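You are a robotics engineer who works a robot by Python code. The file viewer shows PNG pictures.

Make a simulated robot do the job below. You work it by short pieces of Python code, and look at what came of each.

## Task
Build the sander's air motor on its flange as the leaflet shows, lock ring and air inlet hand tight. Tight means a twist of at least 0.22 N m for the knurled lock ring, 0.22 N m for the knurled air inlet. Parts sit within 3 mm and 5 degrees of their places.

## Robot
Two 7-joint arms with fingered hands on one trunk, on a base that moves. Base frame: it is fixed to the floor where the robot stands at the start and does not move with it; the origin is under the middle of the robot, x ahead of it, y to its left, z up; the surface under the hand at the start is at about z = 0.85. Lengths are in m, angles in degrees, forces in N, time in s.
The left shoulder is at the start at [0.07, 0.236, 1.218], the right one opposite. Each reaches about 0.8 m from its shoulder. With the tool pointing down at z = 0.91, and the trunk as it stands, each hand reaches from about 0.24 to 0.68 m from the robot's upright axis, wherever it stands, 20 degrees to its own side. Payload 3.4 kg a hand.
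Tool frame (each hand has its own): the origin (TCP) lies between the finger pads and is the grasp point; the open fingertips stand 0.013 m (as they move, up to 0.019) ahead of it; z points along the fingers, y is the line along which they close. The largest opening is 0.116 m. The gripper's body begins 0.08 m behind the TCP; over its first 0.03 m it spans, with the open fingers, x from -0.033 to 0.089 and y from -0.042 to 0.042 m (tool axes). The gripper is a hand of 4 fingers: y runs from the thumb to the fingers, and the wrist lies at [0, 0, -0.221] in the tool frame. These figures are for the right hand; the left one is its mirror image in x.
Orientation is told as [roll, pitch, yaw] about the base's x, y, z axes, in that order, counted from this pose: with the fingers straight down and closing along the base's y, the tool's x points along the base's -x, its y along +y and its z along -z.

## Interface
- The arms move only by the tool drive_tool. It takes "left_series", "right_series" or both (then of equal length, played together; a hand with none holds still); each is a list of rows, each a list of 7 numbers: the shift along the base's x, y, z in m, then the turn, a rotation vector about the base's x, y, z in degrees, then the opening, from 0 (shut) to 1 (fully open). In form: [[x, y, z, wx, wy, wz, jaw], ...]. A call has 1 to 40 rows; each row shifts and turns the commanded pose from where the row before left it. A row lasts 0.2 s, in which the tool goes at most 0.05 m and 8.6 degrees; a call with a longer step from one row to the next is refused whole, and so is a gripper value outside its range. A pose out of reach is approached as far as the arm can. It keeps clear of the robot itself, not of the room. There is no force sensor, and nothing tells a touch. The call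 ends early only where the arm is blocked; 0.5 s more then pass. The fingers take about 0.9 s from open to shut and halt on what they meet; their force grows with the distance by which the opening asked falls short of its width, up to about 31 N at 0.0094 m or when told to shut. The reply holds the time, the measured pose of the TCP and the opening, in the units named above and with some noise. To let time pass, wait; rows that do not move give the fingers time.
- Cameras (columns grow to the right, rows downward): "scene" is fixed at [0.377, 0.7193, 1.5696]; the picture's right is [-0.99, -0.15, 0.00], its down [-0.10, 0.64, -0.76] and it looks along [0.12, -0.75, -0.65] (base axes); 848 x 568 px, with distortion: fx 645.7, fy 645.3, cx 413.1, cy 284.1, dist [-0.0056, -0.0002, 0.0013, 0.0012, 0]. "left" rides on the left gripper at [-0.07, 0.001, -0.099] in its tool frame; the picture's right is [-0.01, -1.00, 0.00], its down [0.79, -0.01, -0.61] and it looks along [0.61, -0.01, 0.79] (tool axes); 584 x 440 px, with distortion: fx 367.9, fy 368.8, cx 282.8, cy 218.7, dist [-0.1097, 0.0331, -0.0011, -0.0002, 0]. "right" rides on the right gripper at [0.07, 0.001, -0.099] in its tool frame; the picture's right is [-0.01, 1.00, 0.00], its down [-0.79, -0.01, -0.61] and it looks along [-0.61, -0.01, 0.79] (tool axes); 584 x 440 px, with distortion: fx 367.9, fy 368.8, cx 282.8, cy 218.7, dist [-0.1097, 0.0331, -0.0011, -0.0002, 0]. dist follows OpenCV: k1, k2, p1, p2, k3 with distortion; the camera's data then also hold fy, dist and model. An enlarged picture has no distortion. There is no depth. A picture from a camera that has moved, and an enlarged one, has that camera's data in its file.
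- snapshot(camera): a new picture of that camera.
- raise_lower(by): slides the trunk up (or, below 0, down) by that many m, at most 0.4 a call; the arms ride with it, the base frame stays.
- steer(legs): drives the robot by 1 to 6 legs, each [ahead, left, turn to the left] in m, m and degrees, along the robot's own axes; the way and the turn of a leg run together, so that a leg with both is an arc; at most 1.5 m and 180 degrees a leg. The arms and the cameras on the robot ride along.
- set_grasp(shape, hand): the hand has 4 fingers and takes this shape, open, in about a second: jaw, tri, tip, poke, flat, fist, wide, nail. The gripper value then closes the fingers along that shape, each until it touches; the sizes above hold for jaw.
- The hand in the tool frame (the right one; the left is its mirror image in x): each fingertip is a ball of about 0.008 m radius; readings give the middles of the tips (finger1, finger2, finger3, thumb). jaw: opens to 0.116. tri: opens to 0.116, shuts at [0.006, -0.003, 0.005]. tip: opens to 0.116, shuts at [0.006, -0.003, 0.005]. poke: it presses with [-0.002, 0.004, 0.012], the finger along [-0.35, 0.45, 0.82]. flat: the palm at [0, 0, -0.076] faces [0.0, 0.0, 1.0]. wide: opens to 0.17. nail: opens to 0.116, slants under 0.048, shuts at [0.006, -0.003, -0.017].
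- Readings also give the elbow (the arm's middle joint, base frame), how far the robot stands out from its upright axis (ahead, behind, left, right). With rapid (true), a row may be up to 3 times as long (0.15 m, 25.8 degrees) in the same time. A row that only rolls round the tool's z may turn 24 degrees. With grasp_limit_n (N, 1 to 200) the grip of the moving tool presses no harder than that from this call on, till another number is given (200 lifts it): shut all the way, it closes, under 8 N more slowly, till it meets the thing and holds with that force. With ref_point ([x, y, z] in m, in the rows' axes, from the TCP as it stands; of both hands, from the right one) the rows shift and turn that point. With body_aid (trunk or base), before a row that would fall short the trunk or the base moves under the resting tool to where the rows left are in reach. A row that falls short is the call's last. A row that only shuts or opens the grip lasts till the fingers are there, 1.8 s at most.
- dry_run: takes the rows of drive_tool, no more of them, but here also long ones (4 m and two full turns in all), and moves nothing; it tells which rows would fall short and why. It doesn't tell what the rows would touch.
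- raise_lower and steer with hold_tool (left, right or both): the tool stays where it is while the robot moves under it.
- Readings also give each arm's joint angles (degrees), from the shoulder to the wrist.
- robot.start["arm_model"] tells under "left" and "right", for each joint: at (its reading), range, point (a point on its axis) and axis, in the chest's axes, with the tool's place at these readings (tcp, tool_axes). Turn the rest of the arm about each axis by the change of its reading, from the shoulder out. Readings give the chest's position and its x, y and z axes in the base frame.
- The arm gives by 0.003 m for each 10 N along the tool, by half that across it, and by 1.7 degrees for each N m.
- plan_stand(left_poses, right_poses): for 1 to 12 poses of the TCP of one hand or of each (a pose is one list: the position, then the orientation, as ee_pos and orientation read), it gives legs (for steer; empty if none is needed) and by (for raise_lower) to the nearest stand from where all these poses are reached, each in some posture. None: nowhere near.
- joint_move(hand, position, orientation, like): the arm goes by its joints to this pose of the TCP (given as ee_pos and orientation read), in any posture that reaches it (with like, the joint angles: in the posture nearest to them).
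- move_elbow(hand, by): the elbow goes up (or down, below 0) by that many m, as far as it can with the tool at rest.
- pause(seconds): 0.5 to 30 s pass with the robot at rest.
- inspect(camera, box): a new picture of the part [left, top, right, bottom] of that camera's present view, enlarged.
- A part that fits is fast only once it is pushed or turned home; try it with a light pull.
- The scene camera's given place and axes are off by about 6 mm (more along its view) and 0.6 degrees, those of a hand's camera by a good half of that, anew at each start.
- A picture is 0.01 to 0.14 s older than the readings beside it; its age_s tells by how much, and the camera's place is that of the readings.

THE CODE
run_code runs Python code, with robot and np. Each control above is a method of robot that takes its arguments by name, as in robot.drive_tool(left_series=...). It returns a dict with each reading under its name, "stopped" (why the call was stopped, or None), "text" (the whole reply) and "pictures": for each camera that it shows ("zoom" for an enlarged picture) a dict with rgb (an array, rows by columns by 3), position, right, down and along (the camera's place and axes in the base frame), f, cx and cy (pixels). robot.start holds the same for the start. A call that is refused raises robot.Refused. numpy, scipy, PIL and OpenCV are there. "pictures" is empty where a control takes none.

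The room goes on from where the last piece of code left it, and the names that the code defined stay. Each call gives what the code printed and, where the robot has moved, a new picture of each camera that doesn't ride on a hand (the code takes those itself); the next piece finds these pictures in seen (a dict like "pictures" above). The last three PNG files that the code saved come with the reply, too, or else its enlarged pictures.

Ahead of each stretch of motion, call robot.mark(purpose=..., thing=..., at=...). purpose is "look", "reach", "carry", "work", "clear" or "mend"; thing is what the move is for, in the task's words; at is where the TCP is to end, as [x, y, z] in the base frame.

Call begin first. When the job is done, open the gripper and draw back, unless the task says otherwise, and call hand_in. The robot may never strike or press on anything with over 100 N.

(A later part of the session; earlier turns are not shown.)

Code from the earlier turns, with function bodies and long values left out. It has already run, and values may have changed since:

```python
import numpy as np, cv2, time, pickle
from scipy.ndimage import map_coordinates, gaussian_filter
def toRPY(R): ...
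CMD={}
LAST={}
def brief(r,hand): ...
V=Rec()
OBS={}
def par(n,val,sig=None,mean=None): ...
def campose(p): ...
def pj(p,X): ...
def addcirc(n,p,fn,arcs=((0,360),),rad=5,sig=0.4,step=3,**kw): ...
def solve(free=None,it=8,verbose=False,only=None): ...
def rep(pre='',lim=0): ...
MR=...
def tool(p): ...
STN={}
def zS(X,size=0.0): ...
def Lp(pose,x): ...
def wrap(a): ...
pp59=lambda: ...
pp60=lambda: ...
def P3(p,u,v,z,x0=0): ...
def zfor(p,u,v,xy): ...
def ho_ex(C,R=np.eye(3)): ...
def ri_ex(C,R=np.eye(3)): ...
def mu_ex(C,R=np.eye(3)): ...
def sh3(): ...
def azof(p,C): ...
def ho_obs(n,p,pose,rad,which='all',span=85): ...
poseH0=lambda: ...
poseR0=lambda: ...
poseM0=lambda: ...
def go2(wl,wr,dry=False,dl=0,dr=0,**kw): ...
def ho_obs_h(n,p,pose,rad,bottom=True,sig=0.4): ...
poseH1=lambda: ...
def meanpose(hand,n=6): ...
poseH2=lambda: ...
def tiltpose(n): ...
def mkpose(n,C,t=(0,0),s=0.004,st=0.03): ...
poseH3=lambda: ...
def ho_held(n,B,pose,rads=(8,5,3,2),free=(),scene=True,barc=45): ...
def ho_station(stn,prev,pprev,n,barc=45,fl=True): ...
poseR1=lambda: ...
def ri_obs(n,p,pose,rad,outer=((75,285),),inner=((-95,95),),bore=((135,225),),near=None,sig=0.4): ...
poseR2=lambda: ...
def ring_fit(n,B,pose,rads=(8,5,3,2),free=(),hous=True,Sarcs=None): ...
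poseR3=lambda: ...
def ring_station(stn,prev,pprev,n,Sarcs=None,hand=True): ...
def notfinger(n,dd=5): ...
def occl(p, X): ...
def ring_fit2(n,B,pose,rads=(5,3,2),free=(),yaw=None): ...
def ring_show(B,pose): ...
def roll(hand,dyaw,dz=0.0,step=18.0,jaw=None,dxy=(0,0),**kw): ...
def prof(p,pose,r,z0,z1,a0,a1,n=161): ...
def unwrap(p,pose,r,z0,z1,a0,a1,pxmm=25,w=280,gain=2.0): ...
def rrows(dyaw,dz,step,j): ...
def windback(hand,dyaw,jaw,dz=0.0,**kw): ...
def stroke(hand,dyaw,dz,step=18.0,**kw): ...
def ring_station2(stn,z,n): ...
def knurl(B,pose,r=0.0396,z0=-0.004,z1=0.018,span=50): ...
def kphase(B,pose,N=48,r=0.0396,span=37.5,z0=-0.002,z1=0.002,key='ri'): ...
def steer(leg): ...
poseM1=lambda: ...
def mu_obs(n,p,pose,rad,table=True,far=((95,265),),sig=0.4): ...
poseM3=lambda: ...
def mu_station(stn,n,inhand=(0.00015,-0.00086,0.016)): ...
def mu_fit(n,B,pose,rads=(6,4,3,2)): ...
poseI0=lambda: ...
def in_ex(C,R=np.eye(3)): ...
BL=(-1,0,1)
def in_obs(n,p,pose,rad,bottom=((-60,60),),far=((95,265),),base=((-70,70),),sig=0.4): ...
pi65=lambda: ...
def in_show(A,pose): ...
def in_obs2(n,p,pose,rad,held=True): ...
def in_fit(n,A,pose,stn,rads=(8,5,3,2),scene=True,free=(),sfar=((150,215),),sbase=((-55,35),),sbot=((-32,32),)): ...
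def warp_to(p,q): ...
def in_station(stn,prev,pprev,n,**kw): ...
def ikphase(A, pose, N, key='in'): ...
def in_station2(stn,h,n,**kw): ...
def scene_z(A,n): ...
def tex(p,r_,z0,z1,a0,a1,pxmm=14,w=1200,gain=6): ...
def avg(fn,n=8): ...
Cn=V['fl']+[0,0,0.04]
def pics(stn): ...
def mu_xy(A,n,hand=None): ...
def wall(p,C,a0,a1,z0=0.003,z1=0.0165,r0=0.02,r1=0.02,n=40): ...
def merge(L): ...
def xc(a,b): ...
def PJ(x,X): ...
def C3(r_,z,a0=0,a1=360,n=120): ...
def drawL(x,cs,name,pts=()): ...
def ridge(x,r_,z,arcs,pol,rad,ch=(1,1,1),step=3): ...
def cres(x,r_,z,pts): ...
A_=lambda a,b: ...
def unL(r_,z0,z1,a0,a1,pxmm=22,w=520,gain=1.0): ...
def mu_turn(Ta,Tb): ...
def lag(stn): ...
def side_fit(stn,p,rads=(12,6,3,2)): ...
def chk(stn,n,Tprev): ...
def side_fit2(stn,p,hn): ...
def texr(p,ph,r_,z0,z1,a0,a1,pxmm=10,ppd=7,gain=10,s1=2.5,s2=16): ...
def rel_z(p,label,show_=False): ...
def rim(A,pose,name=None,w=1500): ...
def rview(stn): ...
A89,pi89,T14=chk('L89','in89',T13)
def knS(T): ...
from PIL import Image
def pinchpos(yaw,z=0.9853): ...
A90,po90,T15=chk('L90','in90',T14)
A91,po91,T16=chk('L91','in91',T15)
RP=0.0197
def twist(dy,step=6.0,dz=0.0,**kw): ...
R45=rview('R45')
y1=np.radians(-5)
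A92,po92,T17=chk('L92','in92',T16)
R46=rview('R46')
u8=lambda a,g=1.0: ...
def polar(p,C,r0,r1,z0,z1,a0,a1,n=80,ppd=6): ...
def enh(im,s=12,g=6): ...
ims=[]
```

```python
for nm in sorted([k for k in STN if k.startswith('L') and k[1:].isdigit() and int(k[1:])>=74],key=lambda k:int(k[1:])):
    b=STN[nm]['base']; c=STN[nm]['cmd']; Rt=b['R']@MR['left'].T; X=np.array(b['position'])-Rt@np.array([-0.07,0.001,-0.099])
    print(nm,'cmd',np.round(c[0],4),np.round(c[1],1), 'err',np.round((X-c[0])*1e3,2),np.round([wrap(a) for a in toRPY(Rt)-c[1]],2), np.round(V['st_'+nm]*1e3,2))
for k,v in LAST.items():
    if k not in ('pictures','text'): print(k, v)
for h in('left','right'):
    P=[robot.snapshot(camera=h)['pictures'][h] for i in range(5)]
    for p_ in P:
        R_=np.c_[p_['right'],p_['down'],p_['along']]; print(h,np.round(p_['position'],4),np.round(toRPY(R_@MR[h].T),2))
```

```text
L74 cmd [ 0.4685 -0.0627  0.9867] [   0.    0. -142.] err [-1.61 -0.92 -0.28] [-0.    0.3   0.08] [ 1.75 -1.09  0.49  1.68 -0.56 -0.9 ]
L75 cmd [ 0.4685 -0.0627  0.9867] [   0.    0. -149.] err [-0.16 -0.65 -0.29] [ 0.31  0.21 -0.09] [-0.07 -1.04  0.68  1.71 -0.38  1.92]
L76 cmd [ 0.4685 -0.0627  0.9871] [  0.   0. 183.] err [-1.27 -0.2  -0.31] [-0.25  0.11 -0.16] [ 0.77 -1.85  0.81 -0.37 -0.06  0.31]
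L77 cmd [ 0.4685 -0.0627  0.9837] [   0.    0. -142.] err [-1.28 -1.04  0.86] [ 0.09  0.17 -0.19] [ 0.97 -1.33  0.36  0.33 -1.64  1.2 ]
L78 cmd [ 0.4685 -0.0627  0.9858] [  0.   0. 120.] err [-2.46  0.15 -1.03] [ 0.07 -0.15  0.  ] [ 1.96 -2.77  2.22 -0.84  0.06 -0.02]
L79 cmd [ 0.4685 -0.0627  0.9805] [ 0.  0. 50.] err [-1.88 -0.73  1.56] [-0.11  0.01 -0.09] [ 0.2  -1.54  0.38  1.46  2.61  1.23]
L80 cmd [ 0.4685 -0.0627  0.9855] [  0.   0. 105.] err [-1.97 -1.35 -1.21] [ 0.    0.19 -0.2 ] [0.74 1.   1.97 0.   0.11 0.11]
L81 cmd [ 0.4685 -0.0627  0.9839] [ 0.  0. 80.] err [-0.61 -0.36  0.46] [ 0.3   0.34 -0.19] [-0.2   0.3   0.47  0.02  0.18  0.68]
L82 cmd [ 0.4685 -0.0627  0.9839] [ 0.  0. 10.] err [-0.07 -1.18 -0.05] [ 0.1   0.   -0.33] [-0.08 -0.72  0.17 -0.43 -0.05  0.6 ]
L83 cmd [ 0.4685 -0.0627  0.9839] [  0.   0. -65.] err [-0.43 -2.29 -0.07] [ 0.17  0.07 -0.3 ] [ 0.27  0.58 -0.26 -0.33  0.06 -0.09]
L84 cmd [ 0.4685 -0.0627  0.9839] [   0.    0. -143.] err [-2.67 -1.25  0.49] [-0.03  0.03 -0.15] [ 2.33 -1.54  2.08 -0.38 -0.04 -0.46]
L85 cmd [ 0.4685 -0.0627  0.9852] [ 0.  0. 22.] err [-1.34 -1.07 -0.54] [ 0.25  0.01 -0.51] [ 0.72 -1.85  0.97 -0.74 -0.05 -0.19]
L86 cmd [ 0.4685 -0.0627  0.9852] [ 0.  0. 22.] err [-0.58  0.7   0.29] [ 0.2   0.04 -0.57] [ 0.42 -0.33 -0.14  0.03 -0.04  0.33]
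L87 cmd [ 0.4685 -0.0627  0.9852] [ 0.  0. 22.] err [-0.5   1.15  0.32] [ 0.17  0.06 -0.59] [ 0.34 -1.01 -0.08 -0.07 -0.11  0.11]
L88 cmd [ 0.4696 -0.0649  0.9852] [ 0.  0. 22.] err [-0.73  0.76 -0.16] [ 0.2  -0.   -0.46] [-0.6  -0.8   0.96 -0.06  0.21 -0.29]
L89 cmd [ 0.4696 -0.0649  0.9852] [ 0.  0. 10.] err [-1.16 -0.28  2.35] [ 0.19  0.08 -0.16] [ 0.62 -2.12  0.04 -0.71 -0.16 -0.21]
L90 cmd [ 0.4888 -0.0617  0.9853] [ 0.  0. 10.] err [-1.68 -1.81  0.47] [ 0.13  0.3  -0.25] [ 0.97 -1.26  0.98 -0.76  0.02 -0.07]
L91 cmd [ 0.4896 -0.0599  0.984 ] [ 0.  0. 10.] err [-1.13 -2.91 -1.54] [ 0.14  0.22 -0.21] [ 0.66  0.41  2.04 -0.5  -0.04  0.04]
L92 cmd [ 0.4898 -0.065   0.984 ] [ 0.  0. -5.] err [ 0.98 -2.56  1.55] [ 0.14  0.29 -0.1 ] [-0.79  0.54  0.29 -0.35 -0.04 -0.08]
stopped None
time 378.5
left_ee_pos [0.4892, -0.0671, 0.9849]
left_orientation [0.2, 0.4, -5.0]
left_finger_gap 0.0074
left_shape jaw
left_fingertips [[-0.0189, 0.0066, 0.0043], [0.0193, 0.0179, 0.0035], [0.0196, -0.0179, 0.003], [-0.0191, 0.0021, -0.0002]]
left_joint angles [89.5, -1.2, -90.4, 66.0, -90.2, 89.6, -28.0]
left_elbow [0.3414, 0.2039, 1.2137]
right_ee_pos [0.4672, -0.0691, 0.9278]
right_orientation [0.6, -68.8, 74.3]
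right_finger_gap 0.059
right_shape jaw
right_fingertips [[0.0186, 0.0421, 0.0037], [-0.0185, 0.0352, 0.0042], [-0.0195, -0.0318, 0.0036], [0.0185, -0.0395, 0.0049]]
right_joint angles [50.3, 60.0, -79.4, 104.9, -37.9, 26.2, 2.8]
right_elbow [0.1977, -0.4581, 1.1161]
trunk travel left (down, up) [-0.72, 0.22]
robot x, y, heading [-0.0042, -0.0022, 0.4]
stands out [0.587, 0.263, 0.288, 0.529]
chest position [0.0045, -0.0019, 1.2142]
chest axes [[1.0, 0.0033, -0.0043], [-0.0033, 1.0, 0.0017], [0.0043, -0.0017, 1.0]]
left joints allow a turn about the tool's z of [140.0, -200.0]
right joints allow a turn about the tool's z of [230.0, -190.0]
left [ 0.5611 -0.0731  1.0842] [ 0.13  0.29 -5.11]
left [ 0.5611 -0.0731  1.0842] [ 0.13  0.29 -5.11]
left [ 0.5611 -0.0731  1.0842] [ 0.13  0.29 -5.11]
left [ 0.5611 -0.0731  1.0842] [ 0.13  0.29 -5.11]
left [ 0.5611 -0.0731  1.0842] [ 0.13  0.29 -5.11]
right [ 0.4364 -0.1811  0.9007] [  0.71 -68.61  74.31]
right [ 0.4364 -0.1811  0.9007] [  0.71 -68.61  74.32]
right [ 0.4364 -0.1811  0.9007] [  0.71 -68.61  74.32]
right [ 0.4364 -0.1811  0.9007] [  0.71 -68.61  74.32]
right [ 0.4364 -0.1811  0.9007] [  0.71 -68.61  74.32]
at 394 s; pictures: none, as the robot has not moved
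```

```python
def twist(dy,step=6.0,dz=0.0,dx=0.0,pre=0,**kw):
    y0=np.radians(CMD['left'][1][2]); e0=np.array([np.cos(y0),np.sin(y0),0.]); ref=-RP*e0; y1=y0+np.radians(dy); sh=-dx*e0
    new=CMD['left'][0]+ref+RP*np.array([np.cos(y1),np.sin(y1),0.])+[0,0,dz]+sh
    rows=rrows(dy,dz,step,CMD['left'][2])
    for q in rows: q[0]=float(sh[0]*q[5]/dy); q[1]=float(sh[1]*q[5]/dy)
    robot.mark(purpose='work',thing='air inlet',at=[float(x) for x in new])
    r=robot.drive_tool(left_series=rows,ref_point=[float(x) for x in ref],**kw)
    CMD['left'][0]=new; CMD['left'][1]=CMD['left'][1]+[0,0,dy]; brief(r,'left'); print('right',r['right_fingertips'], r['right_ee_pos'], r['right_orientation'],r['right_joint angles'],'chest',r['chest position'],r['chest axes'][2]); return r
def kph(A,n):
    C=V[n][:3]; X,Rt=tool(A['in']); a0=np.degrees(np.arctan2(-Rt[1,0],-Rt[0,0])); a0=round(a0)
    im=polar(A['in'],C,0.0135,0.0195,V['inK'][1],V['inK'][1],a0-40,a0+40,n=120); L=im[...,0]+im[...,1]
    g=-np.gradient(gaussian_filter(L,(1.5,2)),axis=0); g[:35]=0; g[95:]=0; w=np.clip(g-0.5*g.max(0),0,None); rr=(w*np.arange(120)[:,None]).sum(0)/w.sum(0)
    a=np.radians(np.arange(a0-40,a0+40,1/6))[:len(rr)]; s=rr-np.polyval(np.polyfit(a,rr,3),a); out=[]
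    for N in(26,27,28):
        f=(s*np.exp(1j*N*a)).mean(); out.append((N,round(abs(f),2),round(np.degrees(np.angle(f))/N%(360/N),2)))
    return out
r=twist(-6.5,step=7,dz=-0.0005,dx=0.002)
A93,po93,T18=chk('L93','in93',T17)
for A,n in((A91,'in91'),(A92,'in92'),(A93,'in93')): print(n,kph(A,n))
Image.fromarray(np.hstack([u8(A92['in']['rgb'],1.2),u8(A93['in']['rgb'],1.2)])).save('l.png')
Image.fromarray(np.hstack([u8(T17['S']['rgb'],1.3),u8(T18['S']['rgb'],1.3)])).save('s.png')
Image.fromarray(np.vstack([u8(polar(A['in'],V[n][:3],0.0168,0.0168,0.0145,-0.003,-90,100,n=140),1.5) for A,n in((A91,'in91'),(A92,'in92'),(A93,'in93'))]+[cv2.resize(knS(T),(1140,210)) for T in(T17,T18)])).save('r.png')
```

```text
t 395.2 stop None left pos [0.4891, -0.0699, 0.9853] ori [-0.1, 0.2, -11.7] gap 0.0068 q [89.5, -1.2, -90.3, 66.5, -90.3, 89.4, -34.2]
   cmd [ 0.4875 -0.0671  0.9835] [  0.    0.  -11.5] 0.0 meas-cmd mm [ 1.6 -2.8  1.8] tips [[-0.0189, 0.0066, 0.0043], [0.0193, 0.0179, 0.0035], [0.0196, -0.0179, 0.003], [-0.0193, 0.0027, -0.0001]]
right [[0.0186, 0.0421, 0.0037], [-0.0192, 0.0354, 0.0044], [-0.0197, -0.0319, 0.0048], [0.0185, -0.0395, 0.0049]] [0.4673, -0.069, 0.9278] [0.7, -68.7, 74.2] [50.3, 60.0, -79.5, 105.1, -38.0, 26.1, 2.9] chest [0.0049, -0.0028, 1.2143] [0.0051, -0.0021, 1.0]
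bs_L93_1:n25 -0.02/0.03; bs_L93_3:n6 -0.08/0.08

tool-cmd [ 0.42 -2.38  2.09]
yaw lag: picture -0.31, reading -0.32, -0.20
inlet [ 4.13 -1.12 67.75] in tool [15.84 -0.03  7.95]
frame noise 1.0874599675430383; muffler offset [-0.49 -0.77] [-0.53 -0.6 ] turn [(-1.0, np.float64(2.55)), (41.5, np.float64(0.22)), (-106.5, np.float64(0.15)), (107.0, np.float64(0.15))]
in91 [(26, np.float64(1.66), np.float64(13.01)), (27, np.float64(1.6), np.float64(12.82)), (28, np.float64(1.3), np.float64(12.62))]
in92 [(26, np.float64(1.71), np.float64(10.48)), (27, np.float64(1.57), np.float64(9.86)), (28, np.float64(1.21), np.float64(9.2))]
code201:12: RuntimeWarning: invalid value encountered in divide
  g=-np.gradient(gaussian_filter(L,(1.5,2)),axis=0); g[:35]=0; g[95:]=0; w=np.clip(g-0.5*g.max(0),0,None); rr=(w*np.arange(120)[:,None]).sum(0)/w.sum(0)
in93 [(26, np.float64(nan), np.float64(nan)), (27, np.float64(nan), np.float64(nan)), (28, np.float64(nan), np.float64(nan))]
at 402 s; pictures: scene, l.png, s.png, r.png
```

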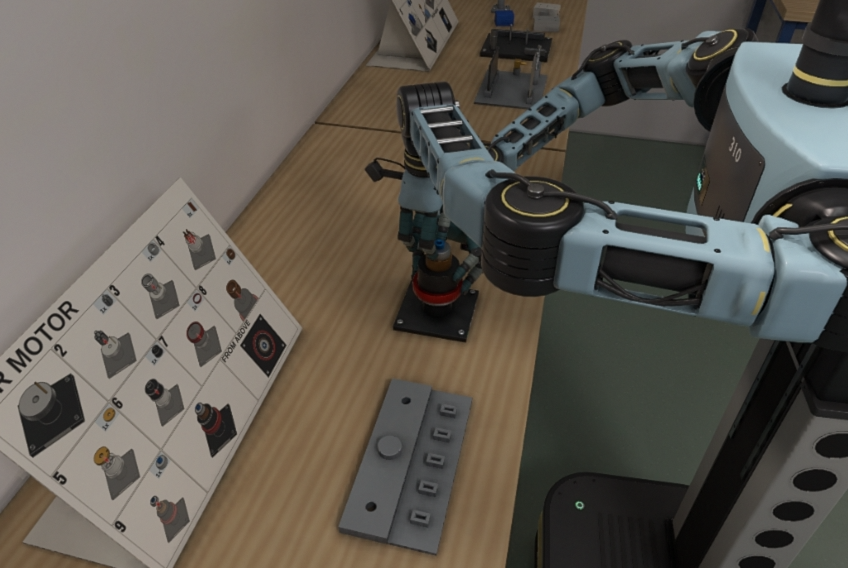

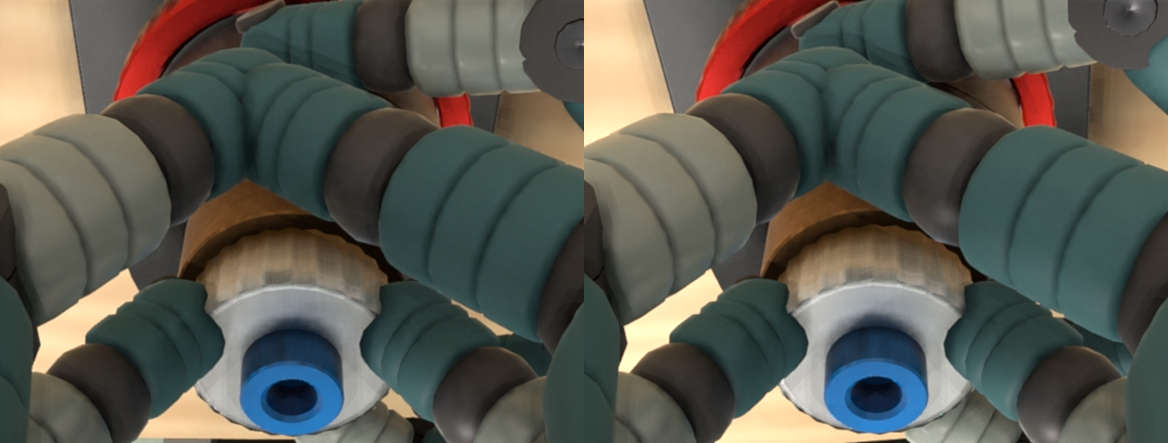

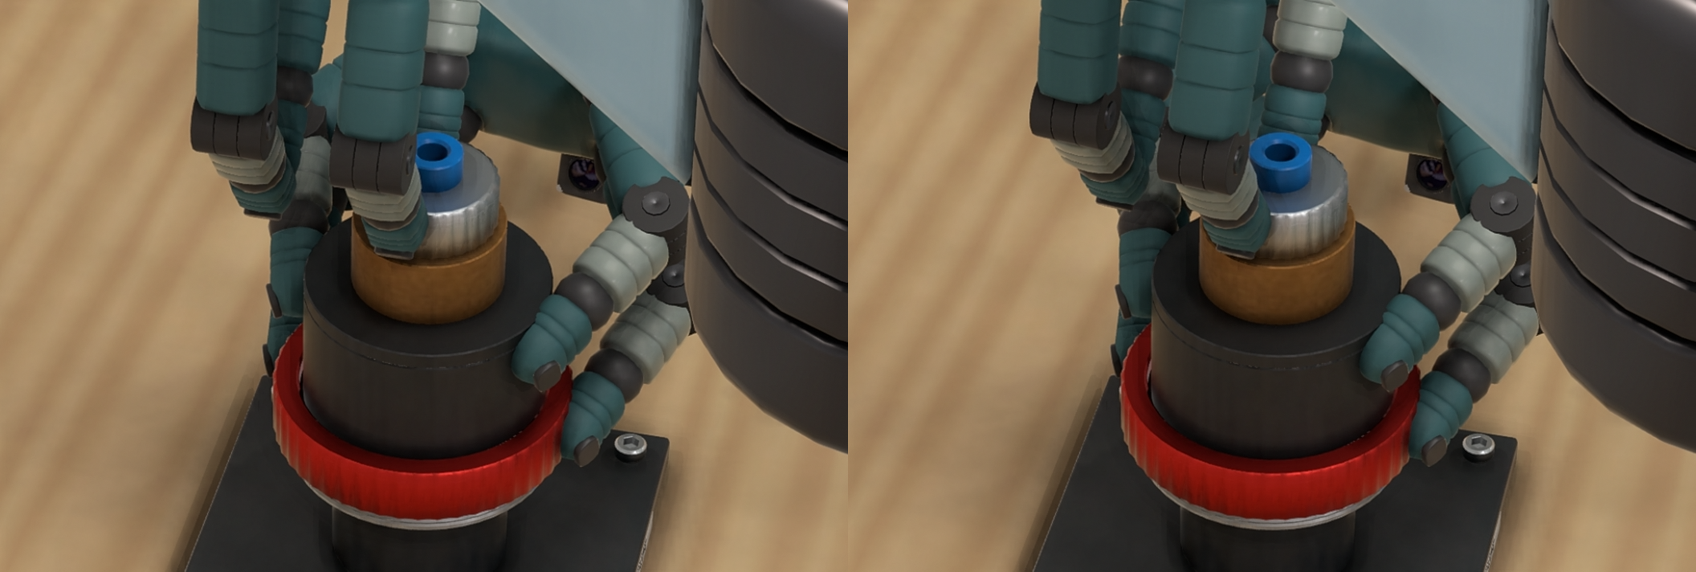

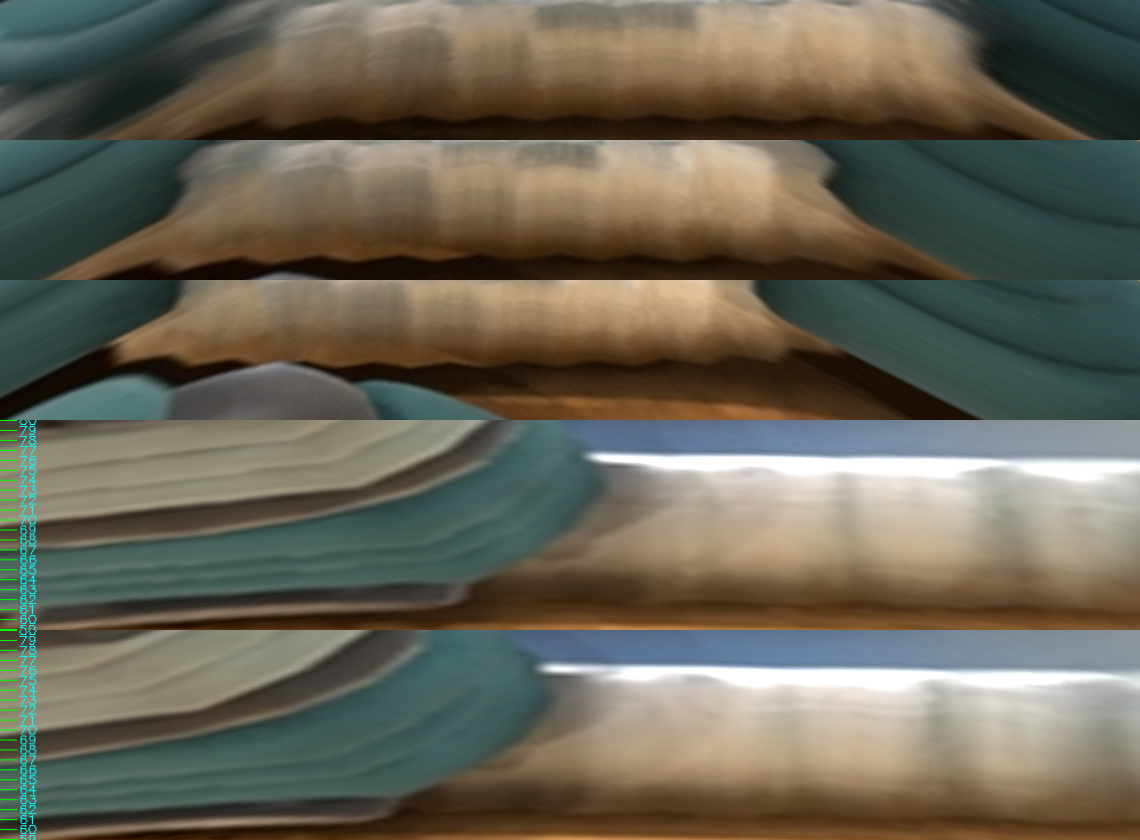

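```python
RP=0.0222
E=lambda y:np.array([np.cos(np.radians(y)),np.sin(np.radians(y))])
def orbit(dy,K1=None,dz=0.0,step=8.4,jaw=None,dry=False,purpose='work',nb=3,**kw):
    P0=CMD['left'][0].copy(); y0=CMD['left'][1][2]; K0=P0[:2]-RP*E(y0); K1=K0 if K1 is None else np.array(K1); j=CMD['left'][2] if jaw is None else jaw
    n=int(np.ceil(abs(dy)/step))+1; w=np.ones(n); w[0]=w[-1]=0.5; w/=w.sum(); c=np.cumsum(w); rows=[]; P=P0.copy()
    for i in range(n):
        b=min(1,(i+1)/min(nb,n)); Q=np.r_[K0+(K1-K0)*b+RP*E(y0+dy*c[i]),P0[2]+dz*c[i]]; rows.append([float(x) for x in Q-P]+[0.,0.,float(dy*w[i]),float(j)]); P=Q
    if dry: print(robot.dry_run(left_series=rows)['text'][:200]); return
    robot.mark(purpose=purpose,thing='air inlet',at=[float(x) for x in P])
    r=robot.drive_tool(left_series=rows,**kw); CMD['left'][0]=P; CMD['left'][1]=CMD['left'][1]+[0,0,dy]; CMD['left'][2]=float(j)
    brief(r,'left'); print('right',r['right_fingertips'], r['right_ee_pos'], r['right_orientation'],r['right_joint angles'],'chest',r['chest position'],r['chest axes'][2]); return r
orbit(-60,(0.4688,-0.0637),dry=True)
r=orbit(-60,(0.4688,-0.0637))
A94=lag('L94'); T19=dict(S=avg(lambda:zS(Cn),4)); mu_turn(T18,T19)
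Image.fromarray(np.hstack([u8(A93['in']['rgb'],1.2),u8(A94['in']['rgb'],1.2)])).save('l.png')
Image.fromarray(np.hstack([u8(T18['S']['rgb'],1.3),u8(T19['S']['rgb'],1.3)])).save('s.png')
p=robot.snapshot(camera='right')['pictures']['right']; Image.fromarray(p['rgb']).save('r.png')
```

```text
every row is in reach
left fingertips at the last pose, as now bent (base frame): [[0.486, -0.102, 0.979], [0.485, -0.063, 0.981], [0.451, -0.074, 0.981], [0.482, -0.103, 0.984]]
t 406.3 stop None left pos [0.4748, -0.0906, 0.9849] ori [0.1, 0.1, -71.7] gap 0.0059 q [89.6, -4.3, -90.7, 65.9, -90.3, 89.1, -91.8]
   cmd [ 0.4758 -0.0848  0.9835] [  0.    0.  -71.5] 0.0 meas-cmd mm [-1.  -5.8  1.4] tips [[-0.0189, 0.0066, 0.0043], [0.0193, 0.016, 0.0035], [0.0188, -0.0144, 0.0025], [-0.0193, 0.0027, -0.0001]]
right [[0.0186, 0.0421, 0.0037], [-0.0194, 0.0339, 0.0053], [-0.0186, -0.0314, 0.005], [0.0185, -0.0395, 0.0049]] [0.4672, -0.069, 0.928] [0.7, -68.7, 74.0] [50.6, 59.9, -79.8, 105.2, -38.3, 25.5, 3.4] chest [0.0046, -0.0044, 1.2146] [0.0043, -0.0038, 1.0]
bs_L94_0:n5 -0.08/0.11; bs_L94_2:n14 -0.04/0.12

tool-cmd [ 0.58 -2.07  1.74]
yaw lag: picture -0.23, reading -0.23, -0.20
frame noise 1.082934754160588; muffler offset [-0.53 -0.6 ] [-0.41 -0.27] turn [(-1.5, np.float64(2.42)), (-22.0, np.float64(0.21)), (97.0, np.float64(0.19)), (41.5, np.float64(0.15))]
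at 407 s; pictures: scene, l.png, s.png, r.png
```

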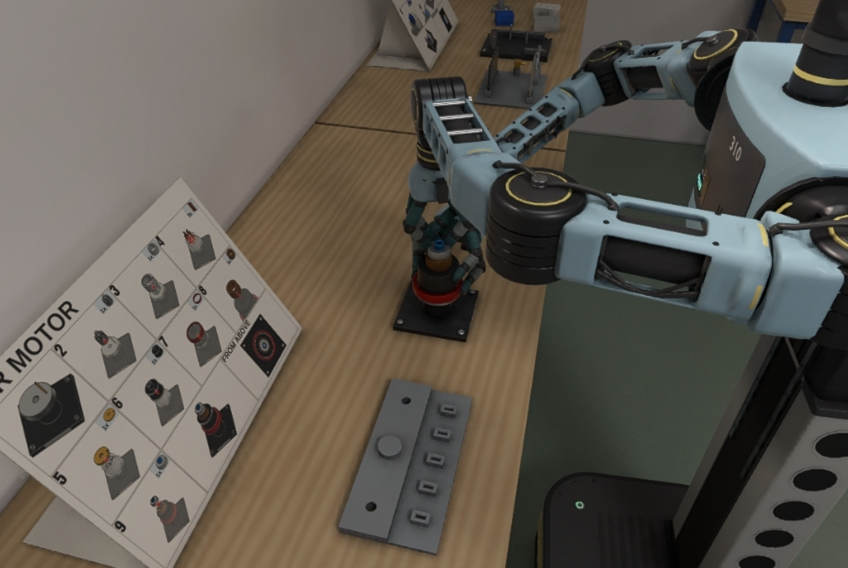

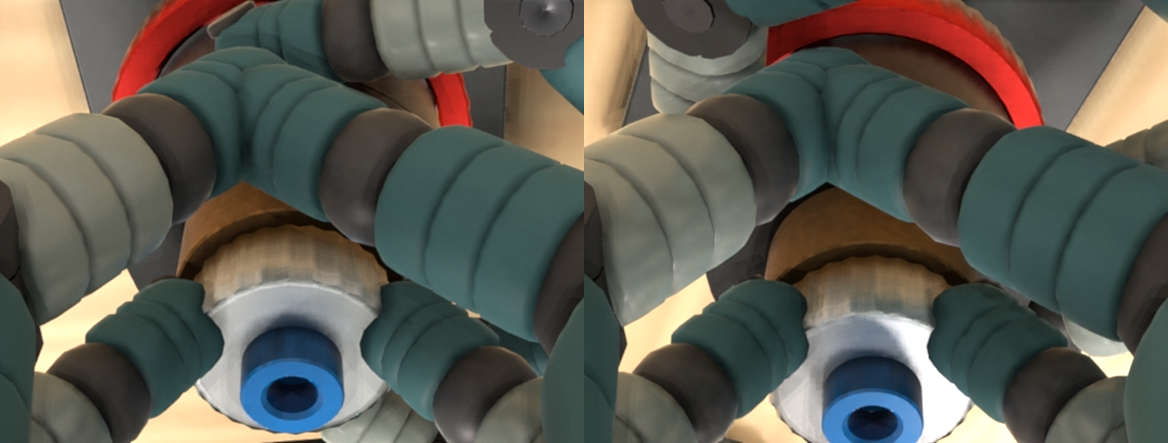

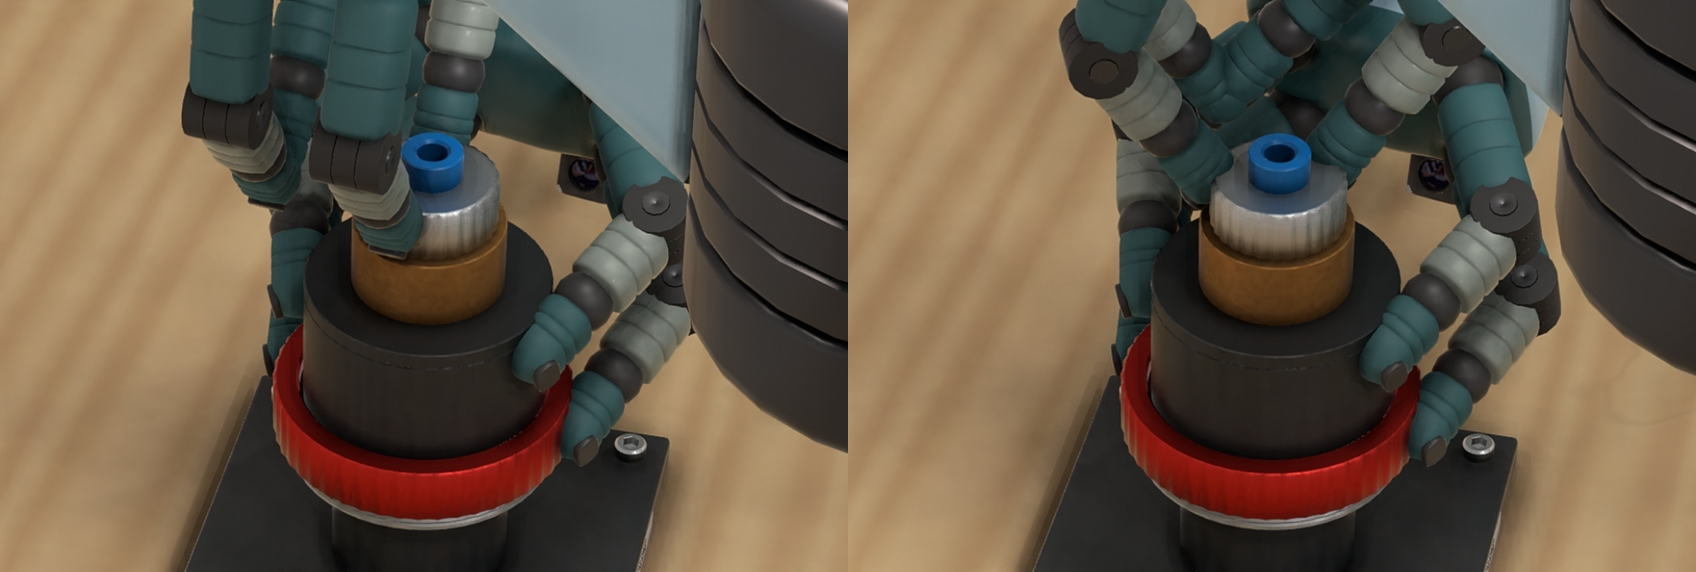

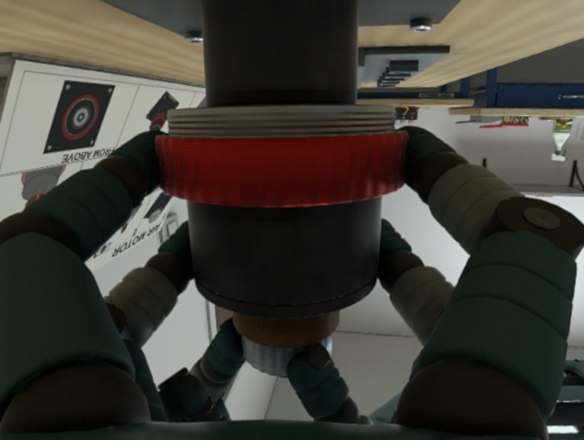

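```python
robot.mark(purpose='mend',thing='air inlet',at=[float(x) for x in CMD['left'][0]])
r=robot.drive_tool(left_series=[[0,0,0,0,0,0,0.36]]); CMD['left'][2]=0.36; brief(r,'left'); print('right',r['right_fingertips'], r['right_ee_pos'], r['right_orientation'],r['right_joint angles'],'chest',r['chest position'],r['chest axes'][2])
A95,po95,T20=chk('L95','in95',T19)
print(kph(A95,'in95'))
Image.fromarray(np.hstack([u8(A94['in']['rgb'],1.2),u8(A95['in']['rgb'],1.2)])).save('l.png')
Image.fromarray(np.hstack([u8(T19['S']['rgb'],1.3),u8(T20['S']['rgb'],1.3)])).save('s.png')
Image.fromarray(np.vstack([knS(T) for T in(T14,T17,T18,T19,T20)])).save('r.png')
_=rel_z(T20['S'],'T20'); _=rel_z(T19['S'],'T19'); _=rel_z(T14['S'],'T14')
```

```text
t 408.7 stop None left pos [0.4746, -0.0871, 0.9845] ori [0.0, 0.3, -71.8] gap 0.0427 q [89.6, -4.0, -90.8, 66.1, -90.3, 89.3, -91.9]
   cmd [ 0.4758 -0.0848  0.9835] [  0.    0.  -71.5] 0.36 meas-cmd mm [-1.2 -2.3  1. ] tips [[-0.0193, 0.0292, 0.0056], [0.0194, 0.0292, 0.0045], [0.0191, -0.029, 0.0048], [-0.0193, -0.0298, 0.0043]]
right [[0.0186, 0.0421, 0.0037], [-0.0194, 0.0339, 0.0053], [-0.0186, -0.0314, 0.005], [0.0185, -0.0395, 0.0049]] [0.4672, -0.069, 0.9281] [0.8, -68.7, 74.1] [50.3, 59.9, -79.4, 104.8, -37.9, 26.2, 2.9] chest [0.0027, -0.0036, 1.2146] [0.0036, -0.0019, 1.0]
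bs_L95_2:n8 -0.04/0.04; bs_L95_0:n4 -0.04/0.17

tool-cmd [-0.85 -0.41  0.98]
yaw lag: picture -0.27, reading -0.27, -0.30
inlet [-0.54  1.2  62.39] in tool [22.44 -0.3  12.21]
frame noise 1.0837060741751015; muffler offset [-0.41 -0.27] [-0.27 -0.88] turn [(1.0, np.float64(2.34)), (-17.5, np.float64(0.3)), (-96.5, np.float64(0.28)), (106.5, np.float64(0.27))]
[(26, np.float64(1.81), np.float64(12.17)), (27, np.float64(1.79), np.float64(8.99)), (28, np.float64(1.5), np.float64(6.03))]
T20 housing [-0.64 -0.74] inlet x,z [-0.07 -0.5 ]  rz_e:n56 -0.03/0.11; rz_s:n20 -0.55/0.55; rz_St:n32 +0.47/0.47; rz_Sf:n26 +0.65/0.65
T19 housing [-0.82 -0.02] inlet x,z [-0.   -0.52]  rz_e:n56 -0.05/0.16; rz_s:n20 -0.69/0.69; rz_St:n32 +0.52/0.52; rz_Sf:n26 +0.72/0.72
T14 housing [-0.02 -1.08] inlet x,z [-0.06 -0.39]  rz_e:n56 -0.01/0.09; rz_s:n20 -0.41/0.41; rz_St:n32 +0.28/0.28; rz_Sf:n26 +0.47/0.47
at 409 s; pictures: scene, l.png, s.png, r.png
```

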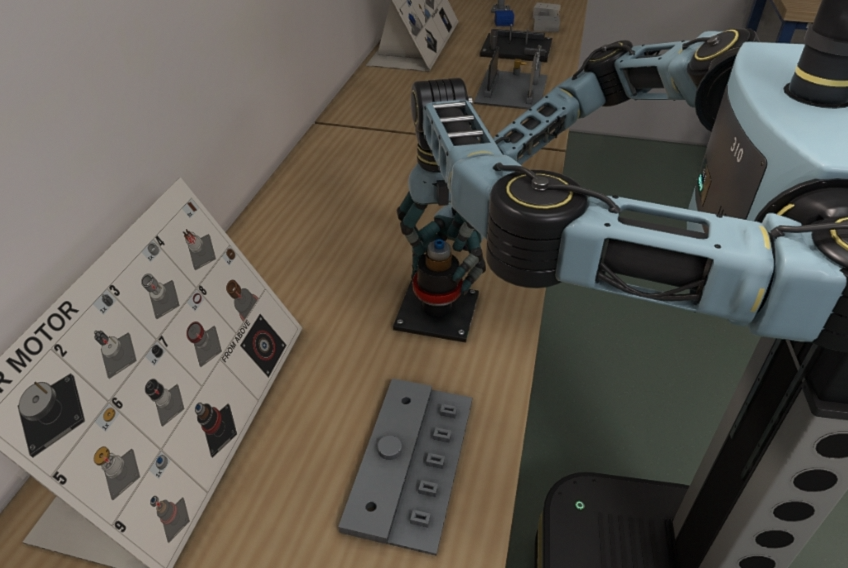

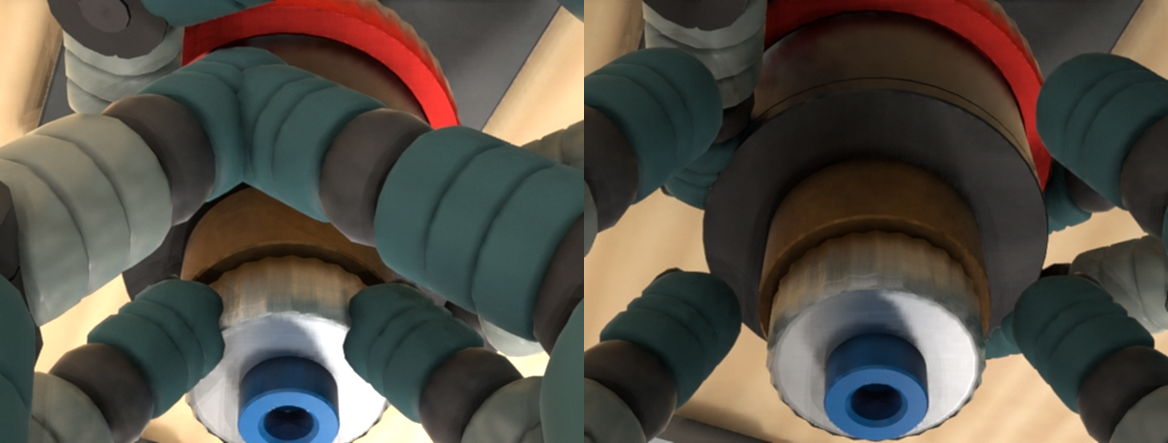

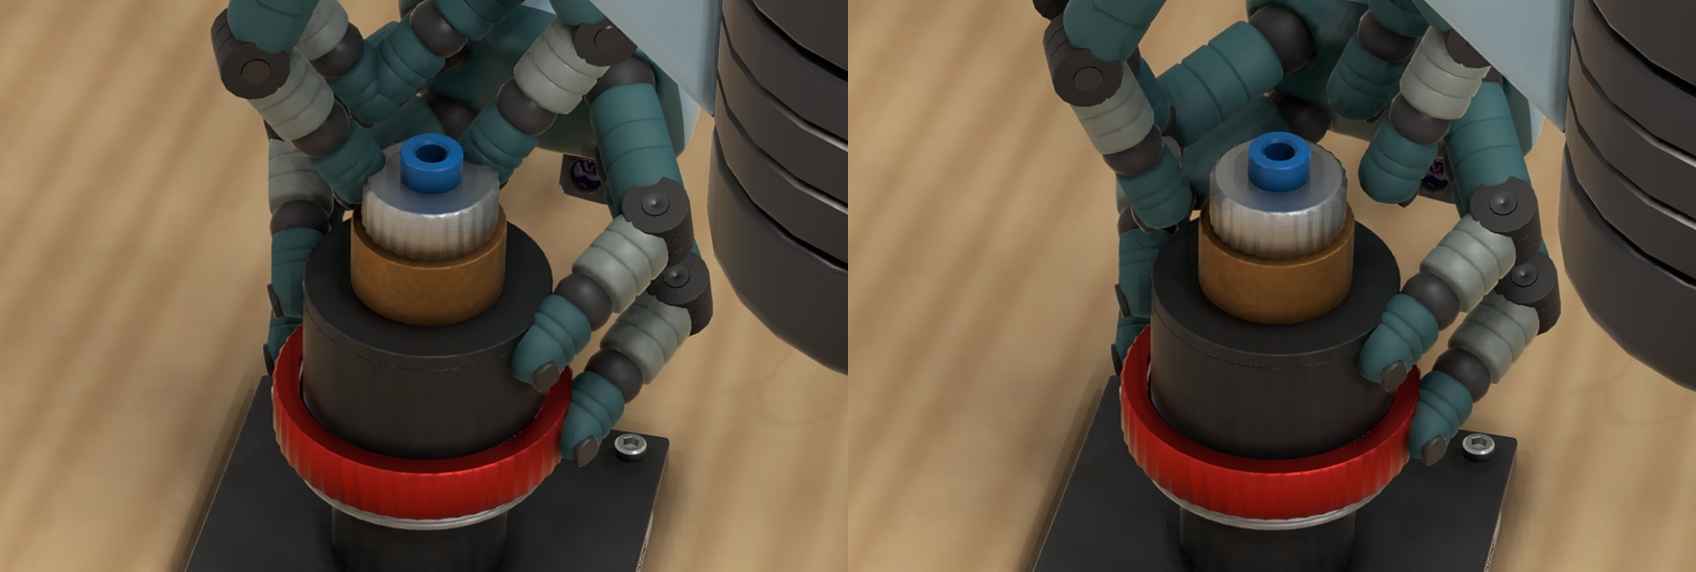

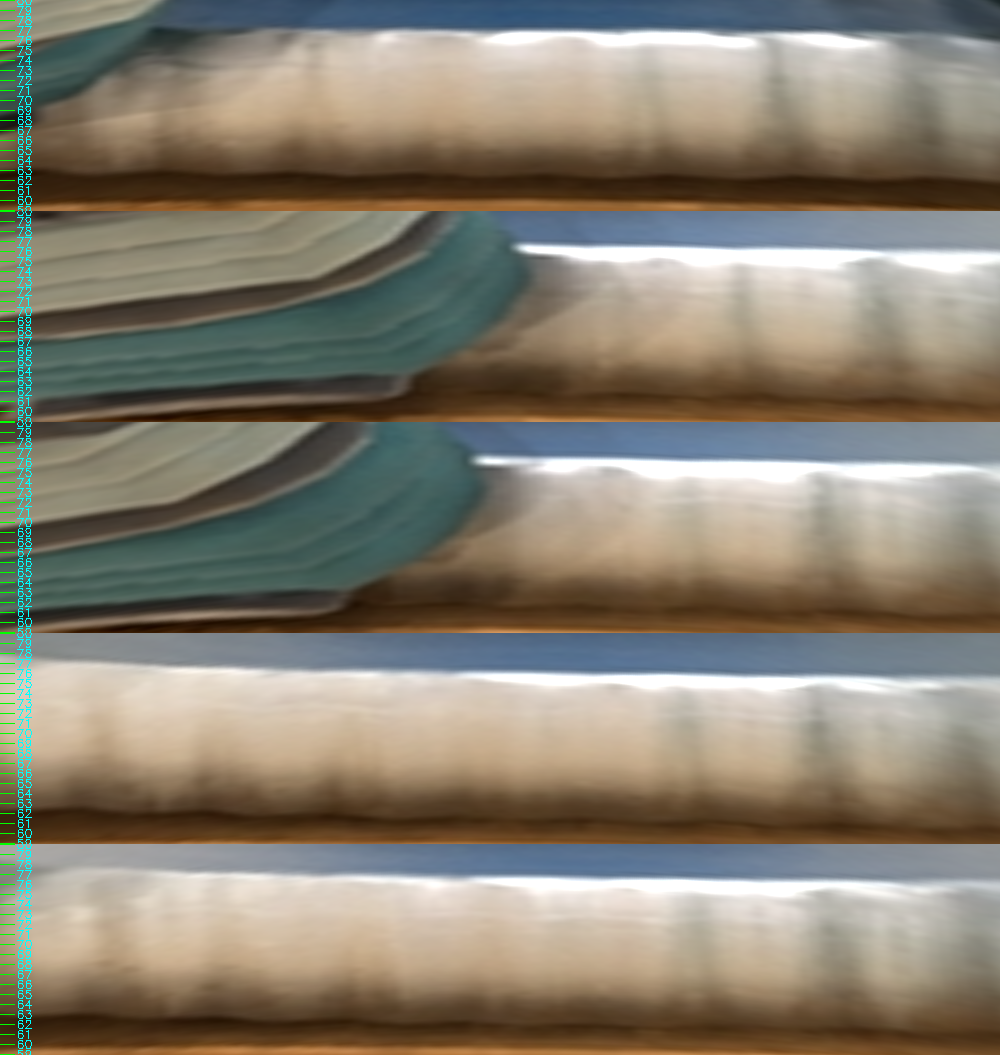

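```python
def knfit(A,n,zt=None,span=48):
    # knob pose with its height held, from spigot circles only; knurl phase from the scalloped lower edge
    p=A['in']; X,Rt=tool(p)
    par(n+'xy',V['fl'][:2]+[0,-0.0005],[0.004,0.004]); z=0.9724
    po=lambda:(np.r_[V[n+'xy'],z],np.eye(3)); o,_=campose(p); az=np.degrees(np.arctan2(*(o[:2]-V['fl'][:2])[::-1])); Aa=lambda a:tuple((az+x,az+y) for x,y in a)
    F=lambda hi,di:(lambda:(Lp(po,[0,0,V['inH'][hi]]),V['inD'][di],np.eye(3)))
    for rad in(16,10,6,3,2):
        addcirc(n+'q_f',p,F(0,1),arcs=Aa(((-75,75),)),rad=rad,pol=1,ch=(1,0.7,0),step=4,thr=1.5)
        addcirc(n+'q_t',p,F(1,1),arcs=Aa(((85,125),(235,275))),rad=rad,pol=-1,ch=BL,step=4,thr=2)
        solve(free=[n+'xy'],only=[n+'q_'])
    rep(n+'q_'); [OBS.pop(k) for k in list(OBS) if k.startswith(n+'q_')]
    C=po()[0]; a0=round(az)
    im=polar(p,C,0.0135,0.0195,V['inK'][1],V['inK'][1],a0-span,a0+span,n=120); L=np.log(im[...,0]+im[...,1]+10)
    g=-np.gradient(gaussian_filter(L,(1.5,2)),axis=0); m=np.argmax(gaussian_filter(g.mean(1),3)); g[:max(m-18,0)]=0; g[m+18:]=0; w=np.clip(g-0.5*g.max(0),0,None)+1e-9; rr=(w*np.arange(120)[:,None]).sum(0)/w.sum(0)
    a=np.radians(np.arange(a0-span,a0+span,1/6))[:len(rr)]; s=(rr-np.polyval(np.polyfit(a,rr,4),a))*np.hanning(len(a))**0.5
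    Ns=np.arange(22,32,0.1); am=[abs((s*np.exp(1j*N*a)).mean()) for N in Ns]; Nb=Ns[np.argmax(am)]
    f=(s*np.exp(1j*26.5*(a-np.radians(a0)))).mean(); pk=a0+np.degrees(np.angle(f))/26.5
    print(n,'xy',np.round((C[:2]-V['fl'][:2])*1e3,2),'in tool',np.round(Rt.T@(C-X)*1e3,2),'N %.1f'%Nb,'ridge at %.2f'%pk,'hand yaw %.2f'%toRPY(Rt)[2],'m',m)
    return pk,u8(im,1.6)
ims=[]
for A,n in((A90,'k90'),(A91,'k91'),(A92,'k92'),(A93,'k93'),(A94,'k94'),(A95,'k95')):
    pk,im=knfit(A,n); ims.append(im)
Image.fromarray(np.vstack(ims)).save('l.png')
for k in range(1,21):
    if 'T%d'%k in globals() and isinstance(globals()['T%d'%k],dict) and 'S' in globals()['T%d'%k]:
        try: _=rel_z(globals()['T%d'%k]['S'],'T%d'%k)
        except Exception as e: print(k,e)
```

```text
k90q_f:n35 -0.22/0.30; k90q_t:n20 -0.50/0.50
k90 xy [ 2.17 -1.07] in tool [17.61  1.6  14.45] N 26.4 ridge at 13.32 hand yaw 9.75 m 59
k91q_f:n36 -0.24/0.27; k91q_t:n20 -0.50/0.50
k91 xy [ 0.81 -1.  ] in tool [20.4  -0.24 12.18] N 26.3 ridge at 12.79 hand yaw 9.79 m 60
k92q_f:n36 -0.22/0.27; k92q_t:n20 -0.61/0.61
k92 xy [-0.84 -0.17] in tool [22.66 -0.25 13.54] N 26.4 ridge at -3.57 hand yaw -5.11 m 61
k93q_f:n37 -0.20/0.23; k93q_t:n20 -0.52/0.52
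k93 xy [-1.95 -0.01] in tool [22.   -0.18 13.32] N 26.6 ridge at -8.63 hand yaw -11.81 m 60
k94q_f:n19 +0.34/0.79; k94q_t:n14 +0.16/1.15
k94 xy [0.22 3.66] in tool [26.59  0.37 12.91] N 24.6 ridge at -73.25 hand yaw -71.74 m 39
k95q_f:n37 -0.27/0.29; k95q_t:n20 -0.64/0.64
k95 xy [-0.5   1.05] in tool [22.28 -0.31 12.19] N 26.3 ridge at -71.01 hand yaw -71.77 m 58
T1 housing [-0.62  0.04] inlet x,z [0. 0.]  rz_e:n56 -0.01/0.06; rz_s:n20 -0.15/0.15
T2 housing [-0.68  0.09] inlet x,z [-0.06  1.35]  rz_e:n56 +0.00/0.08; rz_s:n20 -0.21/0.21; rz_St:n32 +0.23/0.23; rz_Sf:n26 +0.36/0.36
T3 housing [-0.7   0.08] inlet x,z [ 0.54 -0.86]  rz_e:n56 -0.02/0.08; rz_s:n20 -0.21/0.21; rz_Sf:n5 -0.02/0.21
T4 housing [-0.68 -0.04] inlet x,z [-0.04  0.14]  rz_e:n56 -0.01/0.06; rz_s:n20 -0.14/0.14; rz_St:n32 +0.28/0.28; rz_Sf:n26 +0.47/0.47
T5 housing [0.21 0.23] inlet x,z [-0.75  0.41]  rz_e:n56 -0.00/0.06; rz_s:n20 +0.01/0.08; rz_St:n23 +0.11/0.25; rz_Sf:n4 +0.71/2.07
T6 housing [ 0.45 -0.35] inlet x,z [-0.07  0.2 ]  rz_e:n56 -0.06/0.17; rz_s:n20 -0.66/0.66; rz_St:n32 +0.51/0.51; rz_Sf:n25 +0.82/0.82
T7 housing [ 0.25 -0.97] inlet x,z [-0.07  0.19]  rz_e:n56 -0.02/0.18; rz_s:n20 -0.68/0.68; rz_St:n32 +0.23/0.23; rz_Sf:n26 +0.39/0.39
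T8 housing [-0.16 -1.03] inlet x,z [-0.13 -0.06]  rz_e:n56 -0.05/0.18; rz_s:n20 -0.74/0.74; rz_St:n32 +0.29/0.29; rz_Sf:n26 +0.43/0.43
T9 housing [-0.28 -1.  ] inlet x,z [-0.33 -0.21]  rz_e:n56 -0.02/0.19; rz_s:n20 -0.77/0.77; rz_St:n32 +0.00/0.04; rz_Sf:n13 -0.00/0.10
T10 housing [ 0.22 -1.12] inlet x,z [ 1.87 -0.1 ]  rz_e:n56 -0.01/0.08; rz_s:n20 +0.24/0.29; rz_Sf:n8 +0.02/0.42
T11 housing [0.37 0.67] inlet x,z [-0.35  0.34]  rz_e:n56 +0.01/0.07; rz_s:n20 +0.70/0.71
T12 housing [0.26 0.62] inlet x,z [ 0.11 -0.09]  rz_e:n56 -0.01/0.08; rz_s:n20 -0.33/0.33; rz_St:n3 -0.05/0.07
T13 housing [ 0.02 -0.87] inlet x,z [-0.42 -0.36]  rz_e:n56 -0.05/0.10; rz_s:n20 -0.47/0.47; rz_St:n16 +0.01/0.13; rz_Sf:n16 +0.11/0.27
T14 housing [-0.02 -1.08] inlet x,z [-0.06 -0.39]  rz_e:n56 -0.01/0.09; rz_s:n20 -0.41/0.41; rz_St:n32 +0.28/0.28; rz_Sf:n26 +0.47/0.47
T15 housing [ 0.06 -1.07] inlet x,z [ 0.73 -1.87]  rz_e:n56 -0.02/0.11; rz_s:n20 -0.14/0.14; rz_Sf:n26 -0.04/0.75
T16 housing [-0.23 -1.04] inlet x,z [0. 0.]  rz_e:n56 +0.01/0.04; rz_s:n19 -0.05/0.60
T17 housing [-0.78 -0.56] inlet x,z [-0.58 -0.44]  rz_e:n56 -0.06/0.20; rz_s:n20 -0.78/0.78; rz_St:n32 +0.38/0.44; rz_Sf:n19 +0.53/0.53
T18 housing [-0.91 -0.38] inlet x,z [-0.27 -0.45]  rz_e:n56 -0.04/0.16; rz_s:n20 -0.69/0.69; rz_St:n32 +0.35/0.35; rz_Sf:n26 +0.66/0.69
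T19 housing [-0.82 -0.02] inlet x,z [-0.   -0.52]  rz_e:n56 -0.05/0.16; rz_s:n20 -0.69/0.69; rz_St:n32 +0.52/0.52; rz_Sf:n26 +0.72/0.72
T20 housing [-0.64 -0.74] inlet x,z [-0.07 -0.5 ]  rz_e:n56 -0.03/0.11; rz_s:n20 -0.55/0.55; rz_St:n32 +0.47/0.47; rz_Sf:n26 +0.65/0.65
at 409 s; pictures: l.png
```

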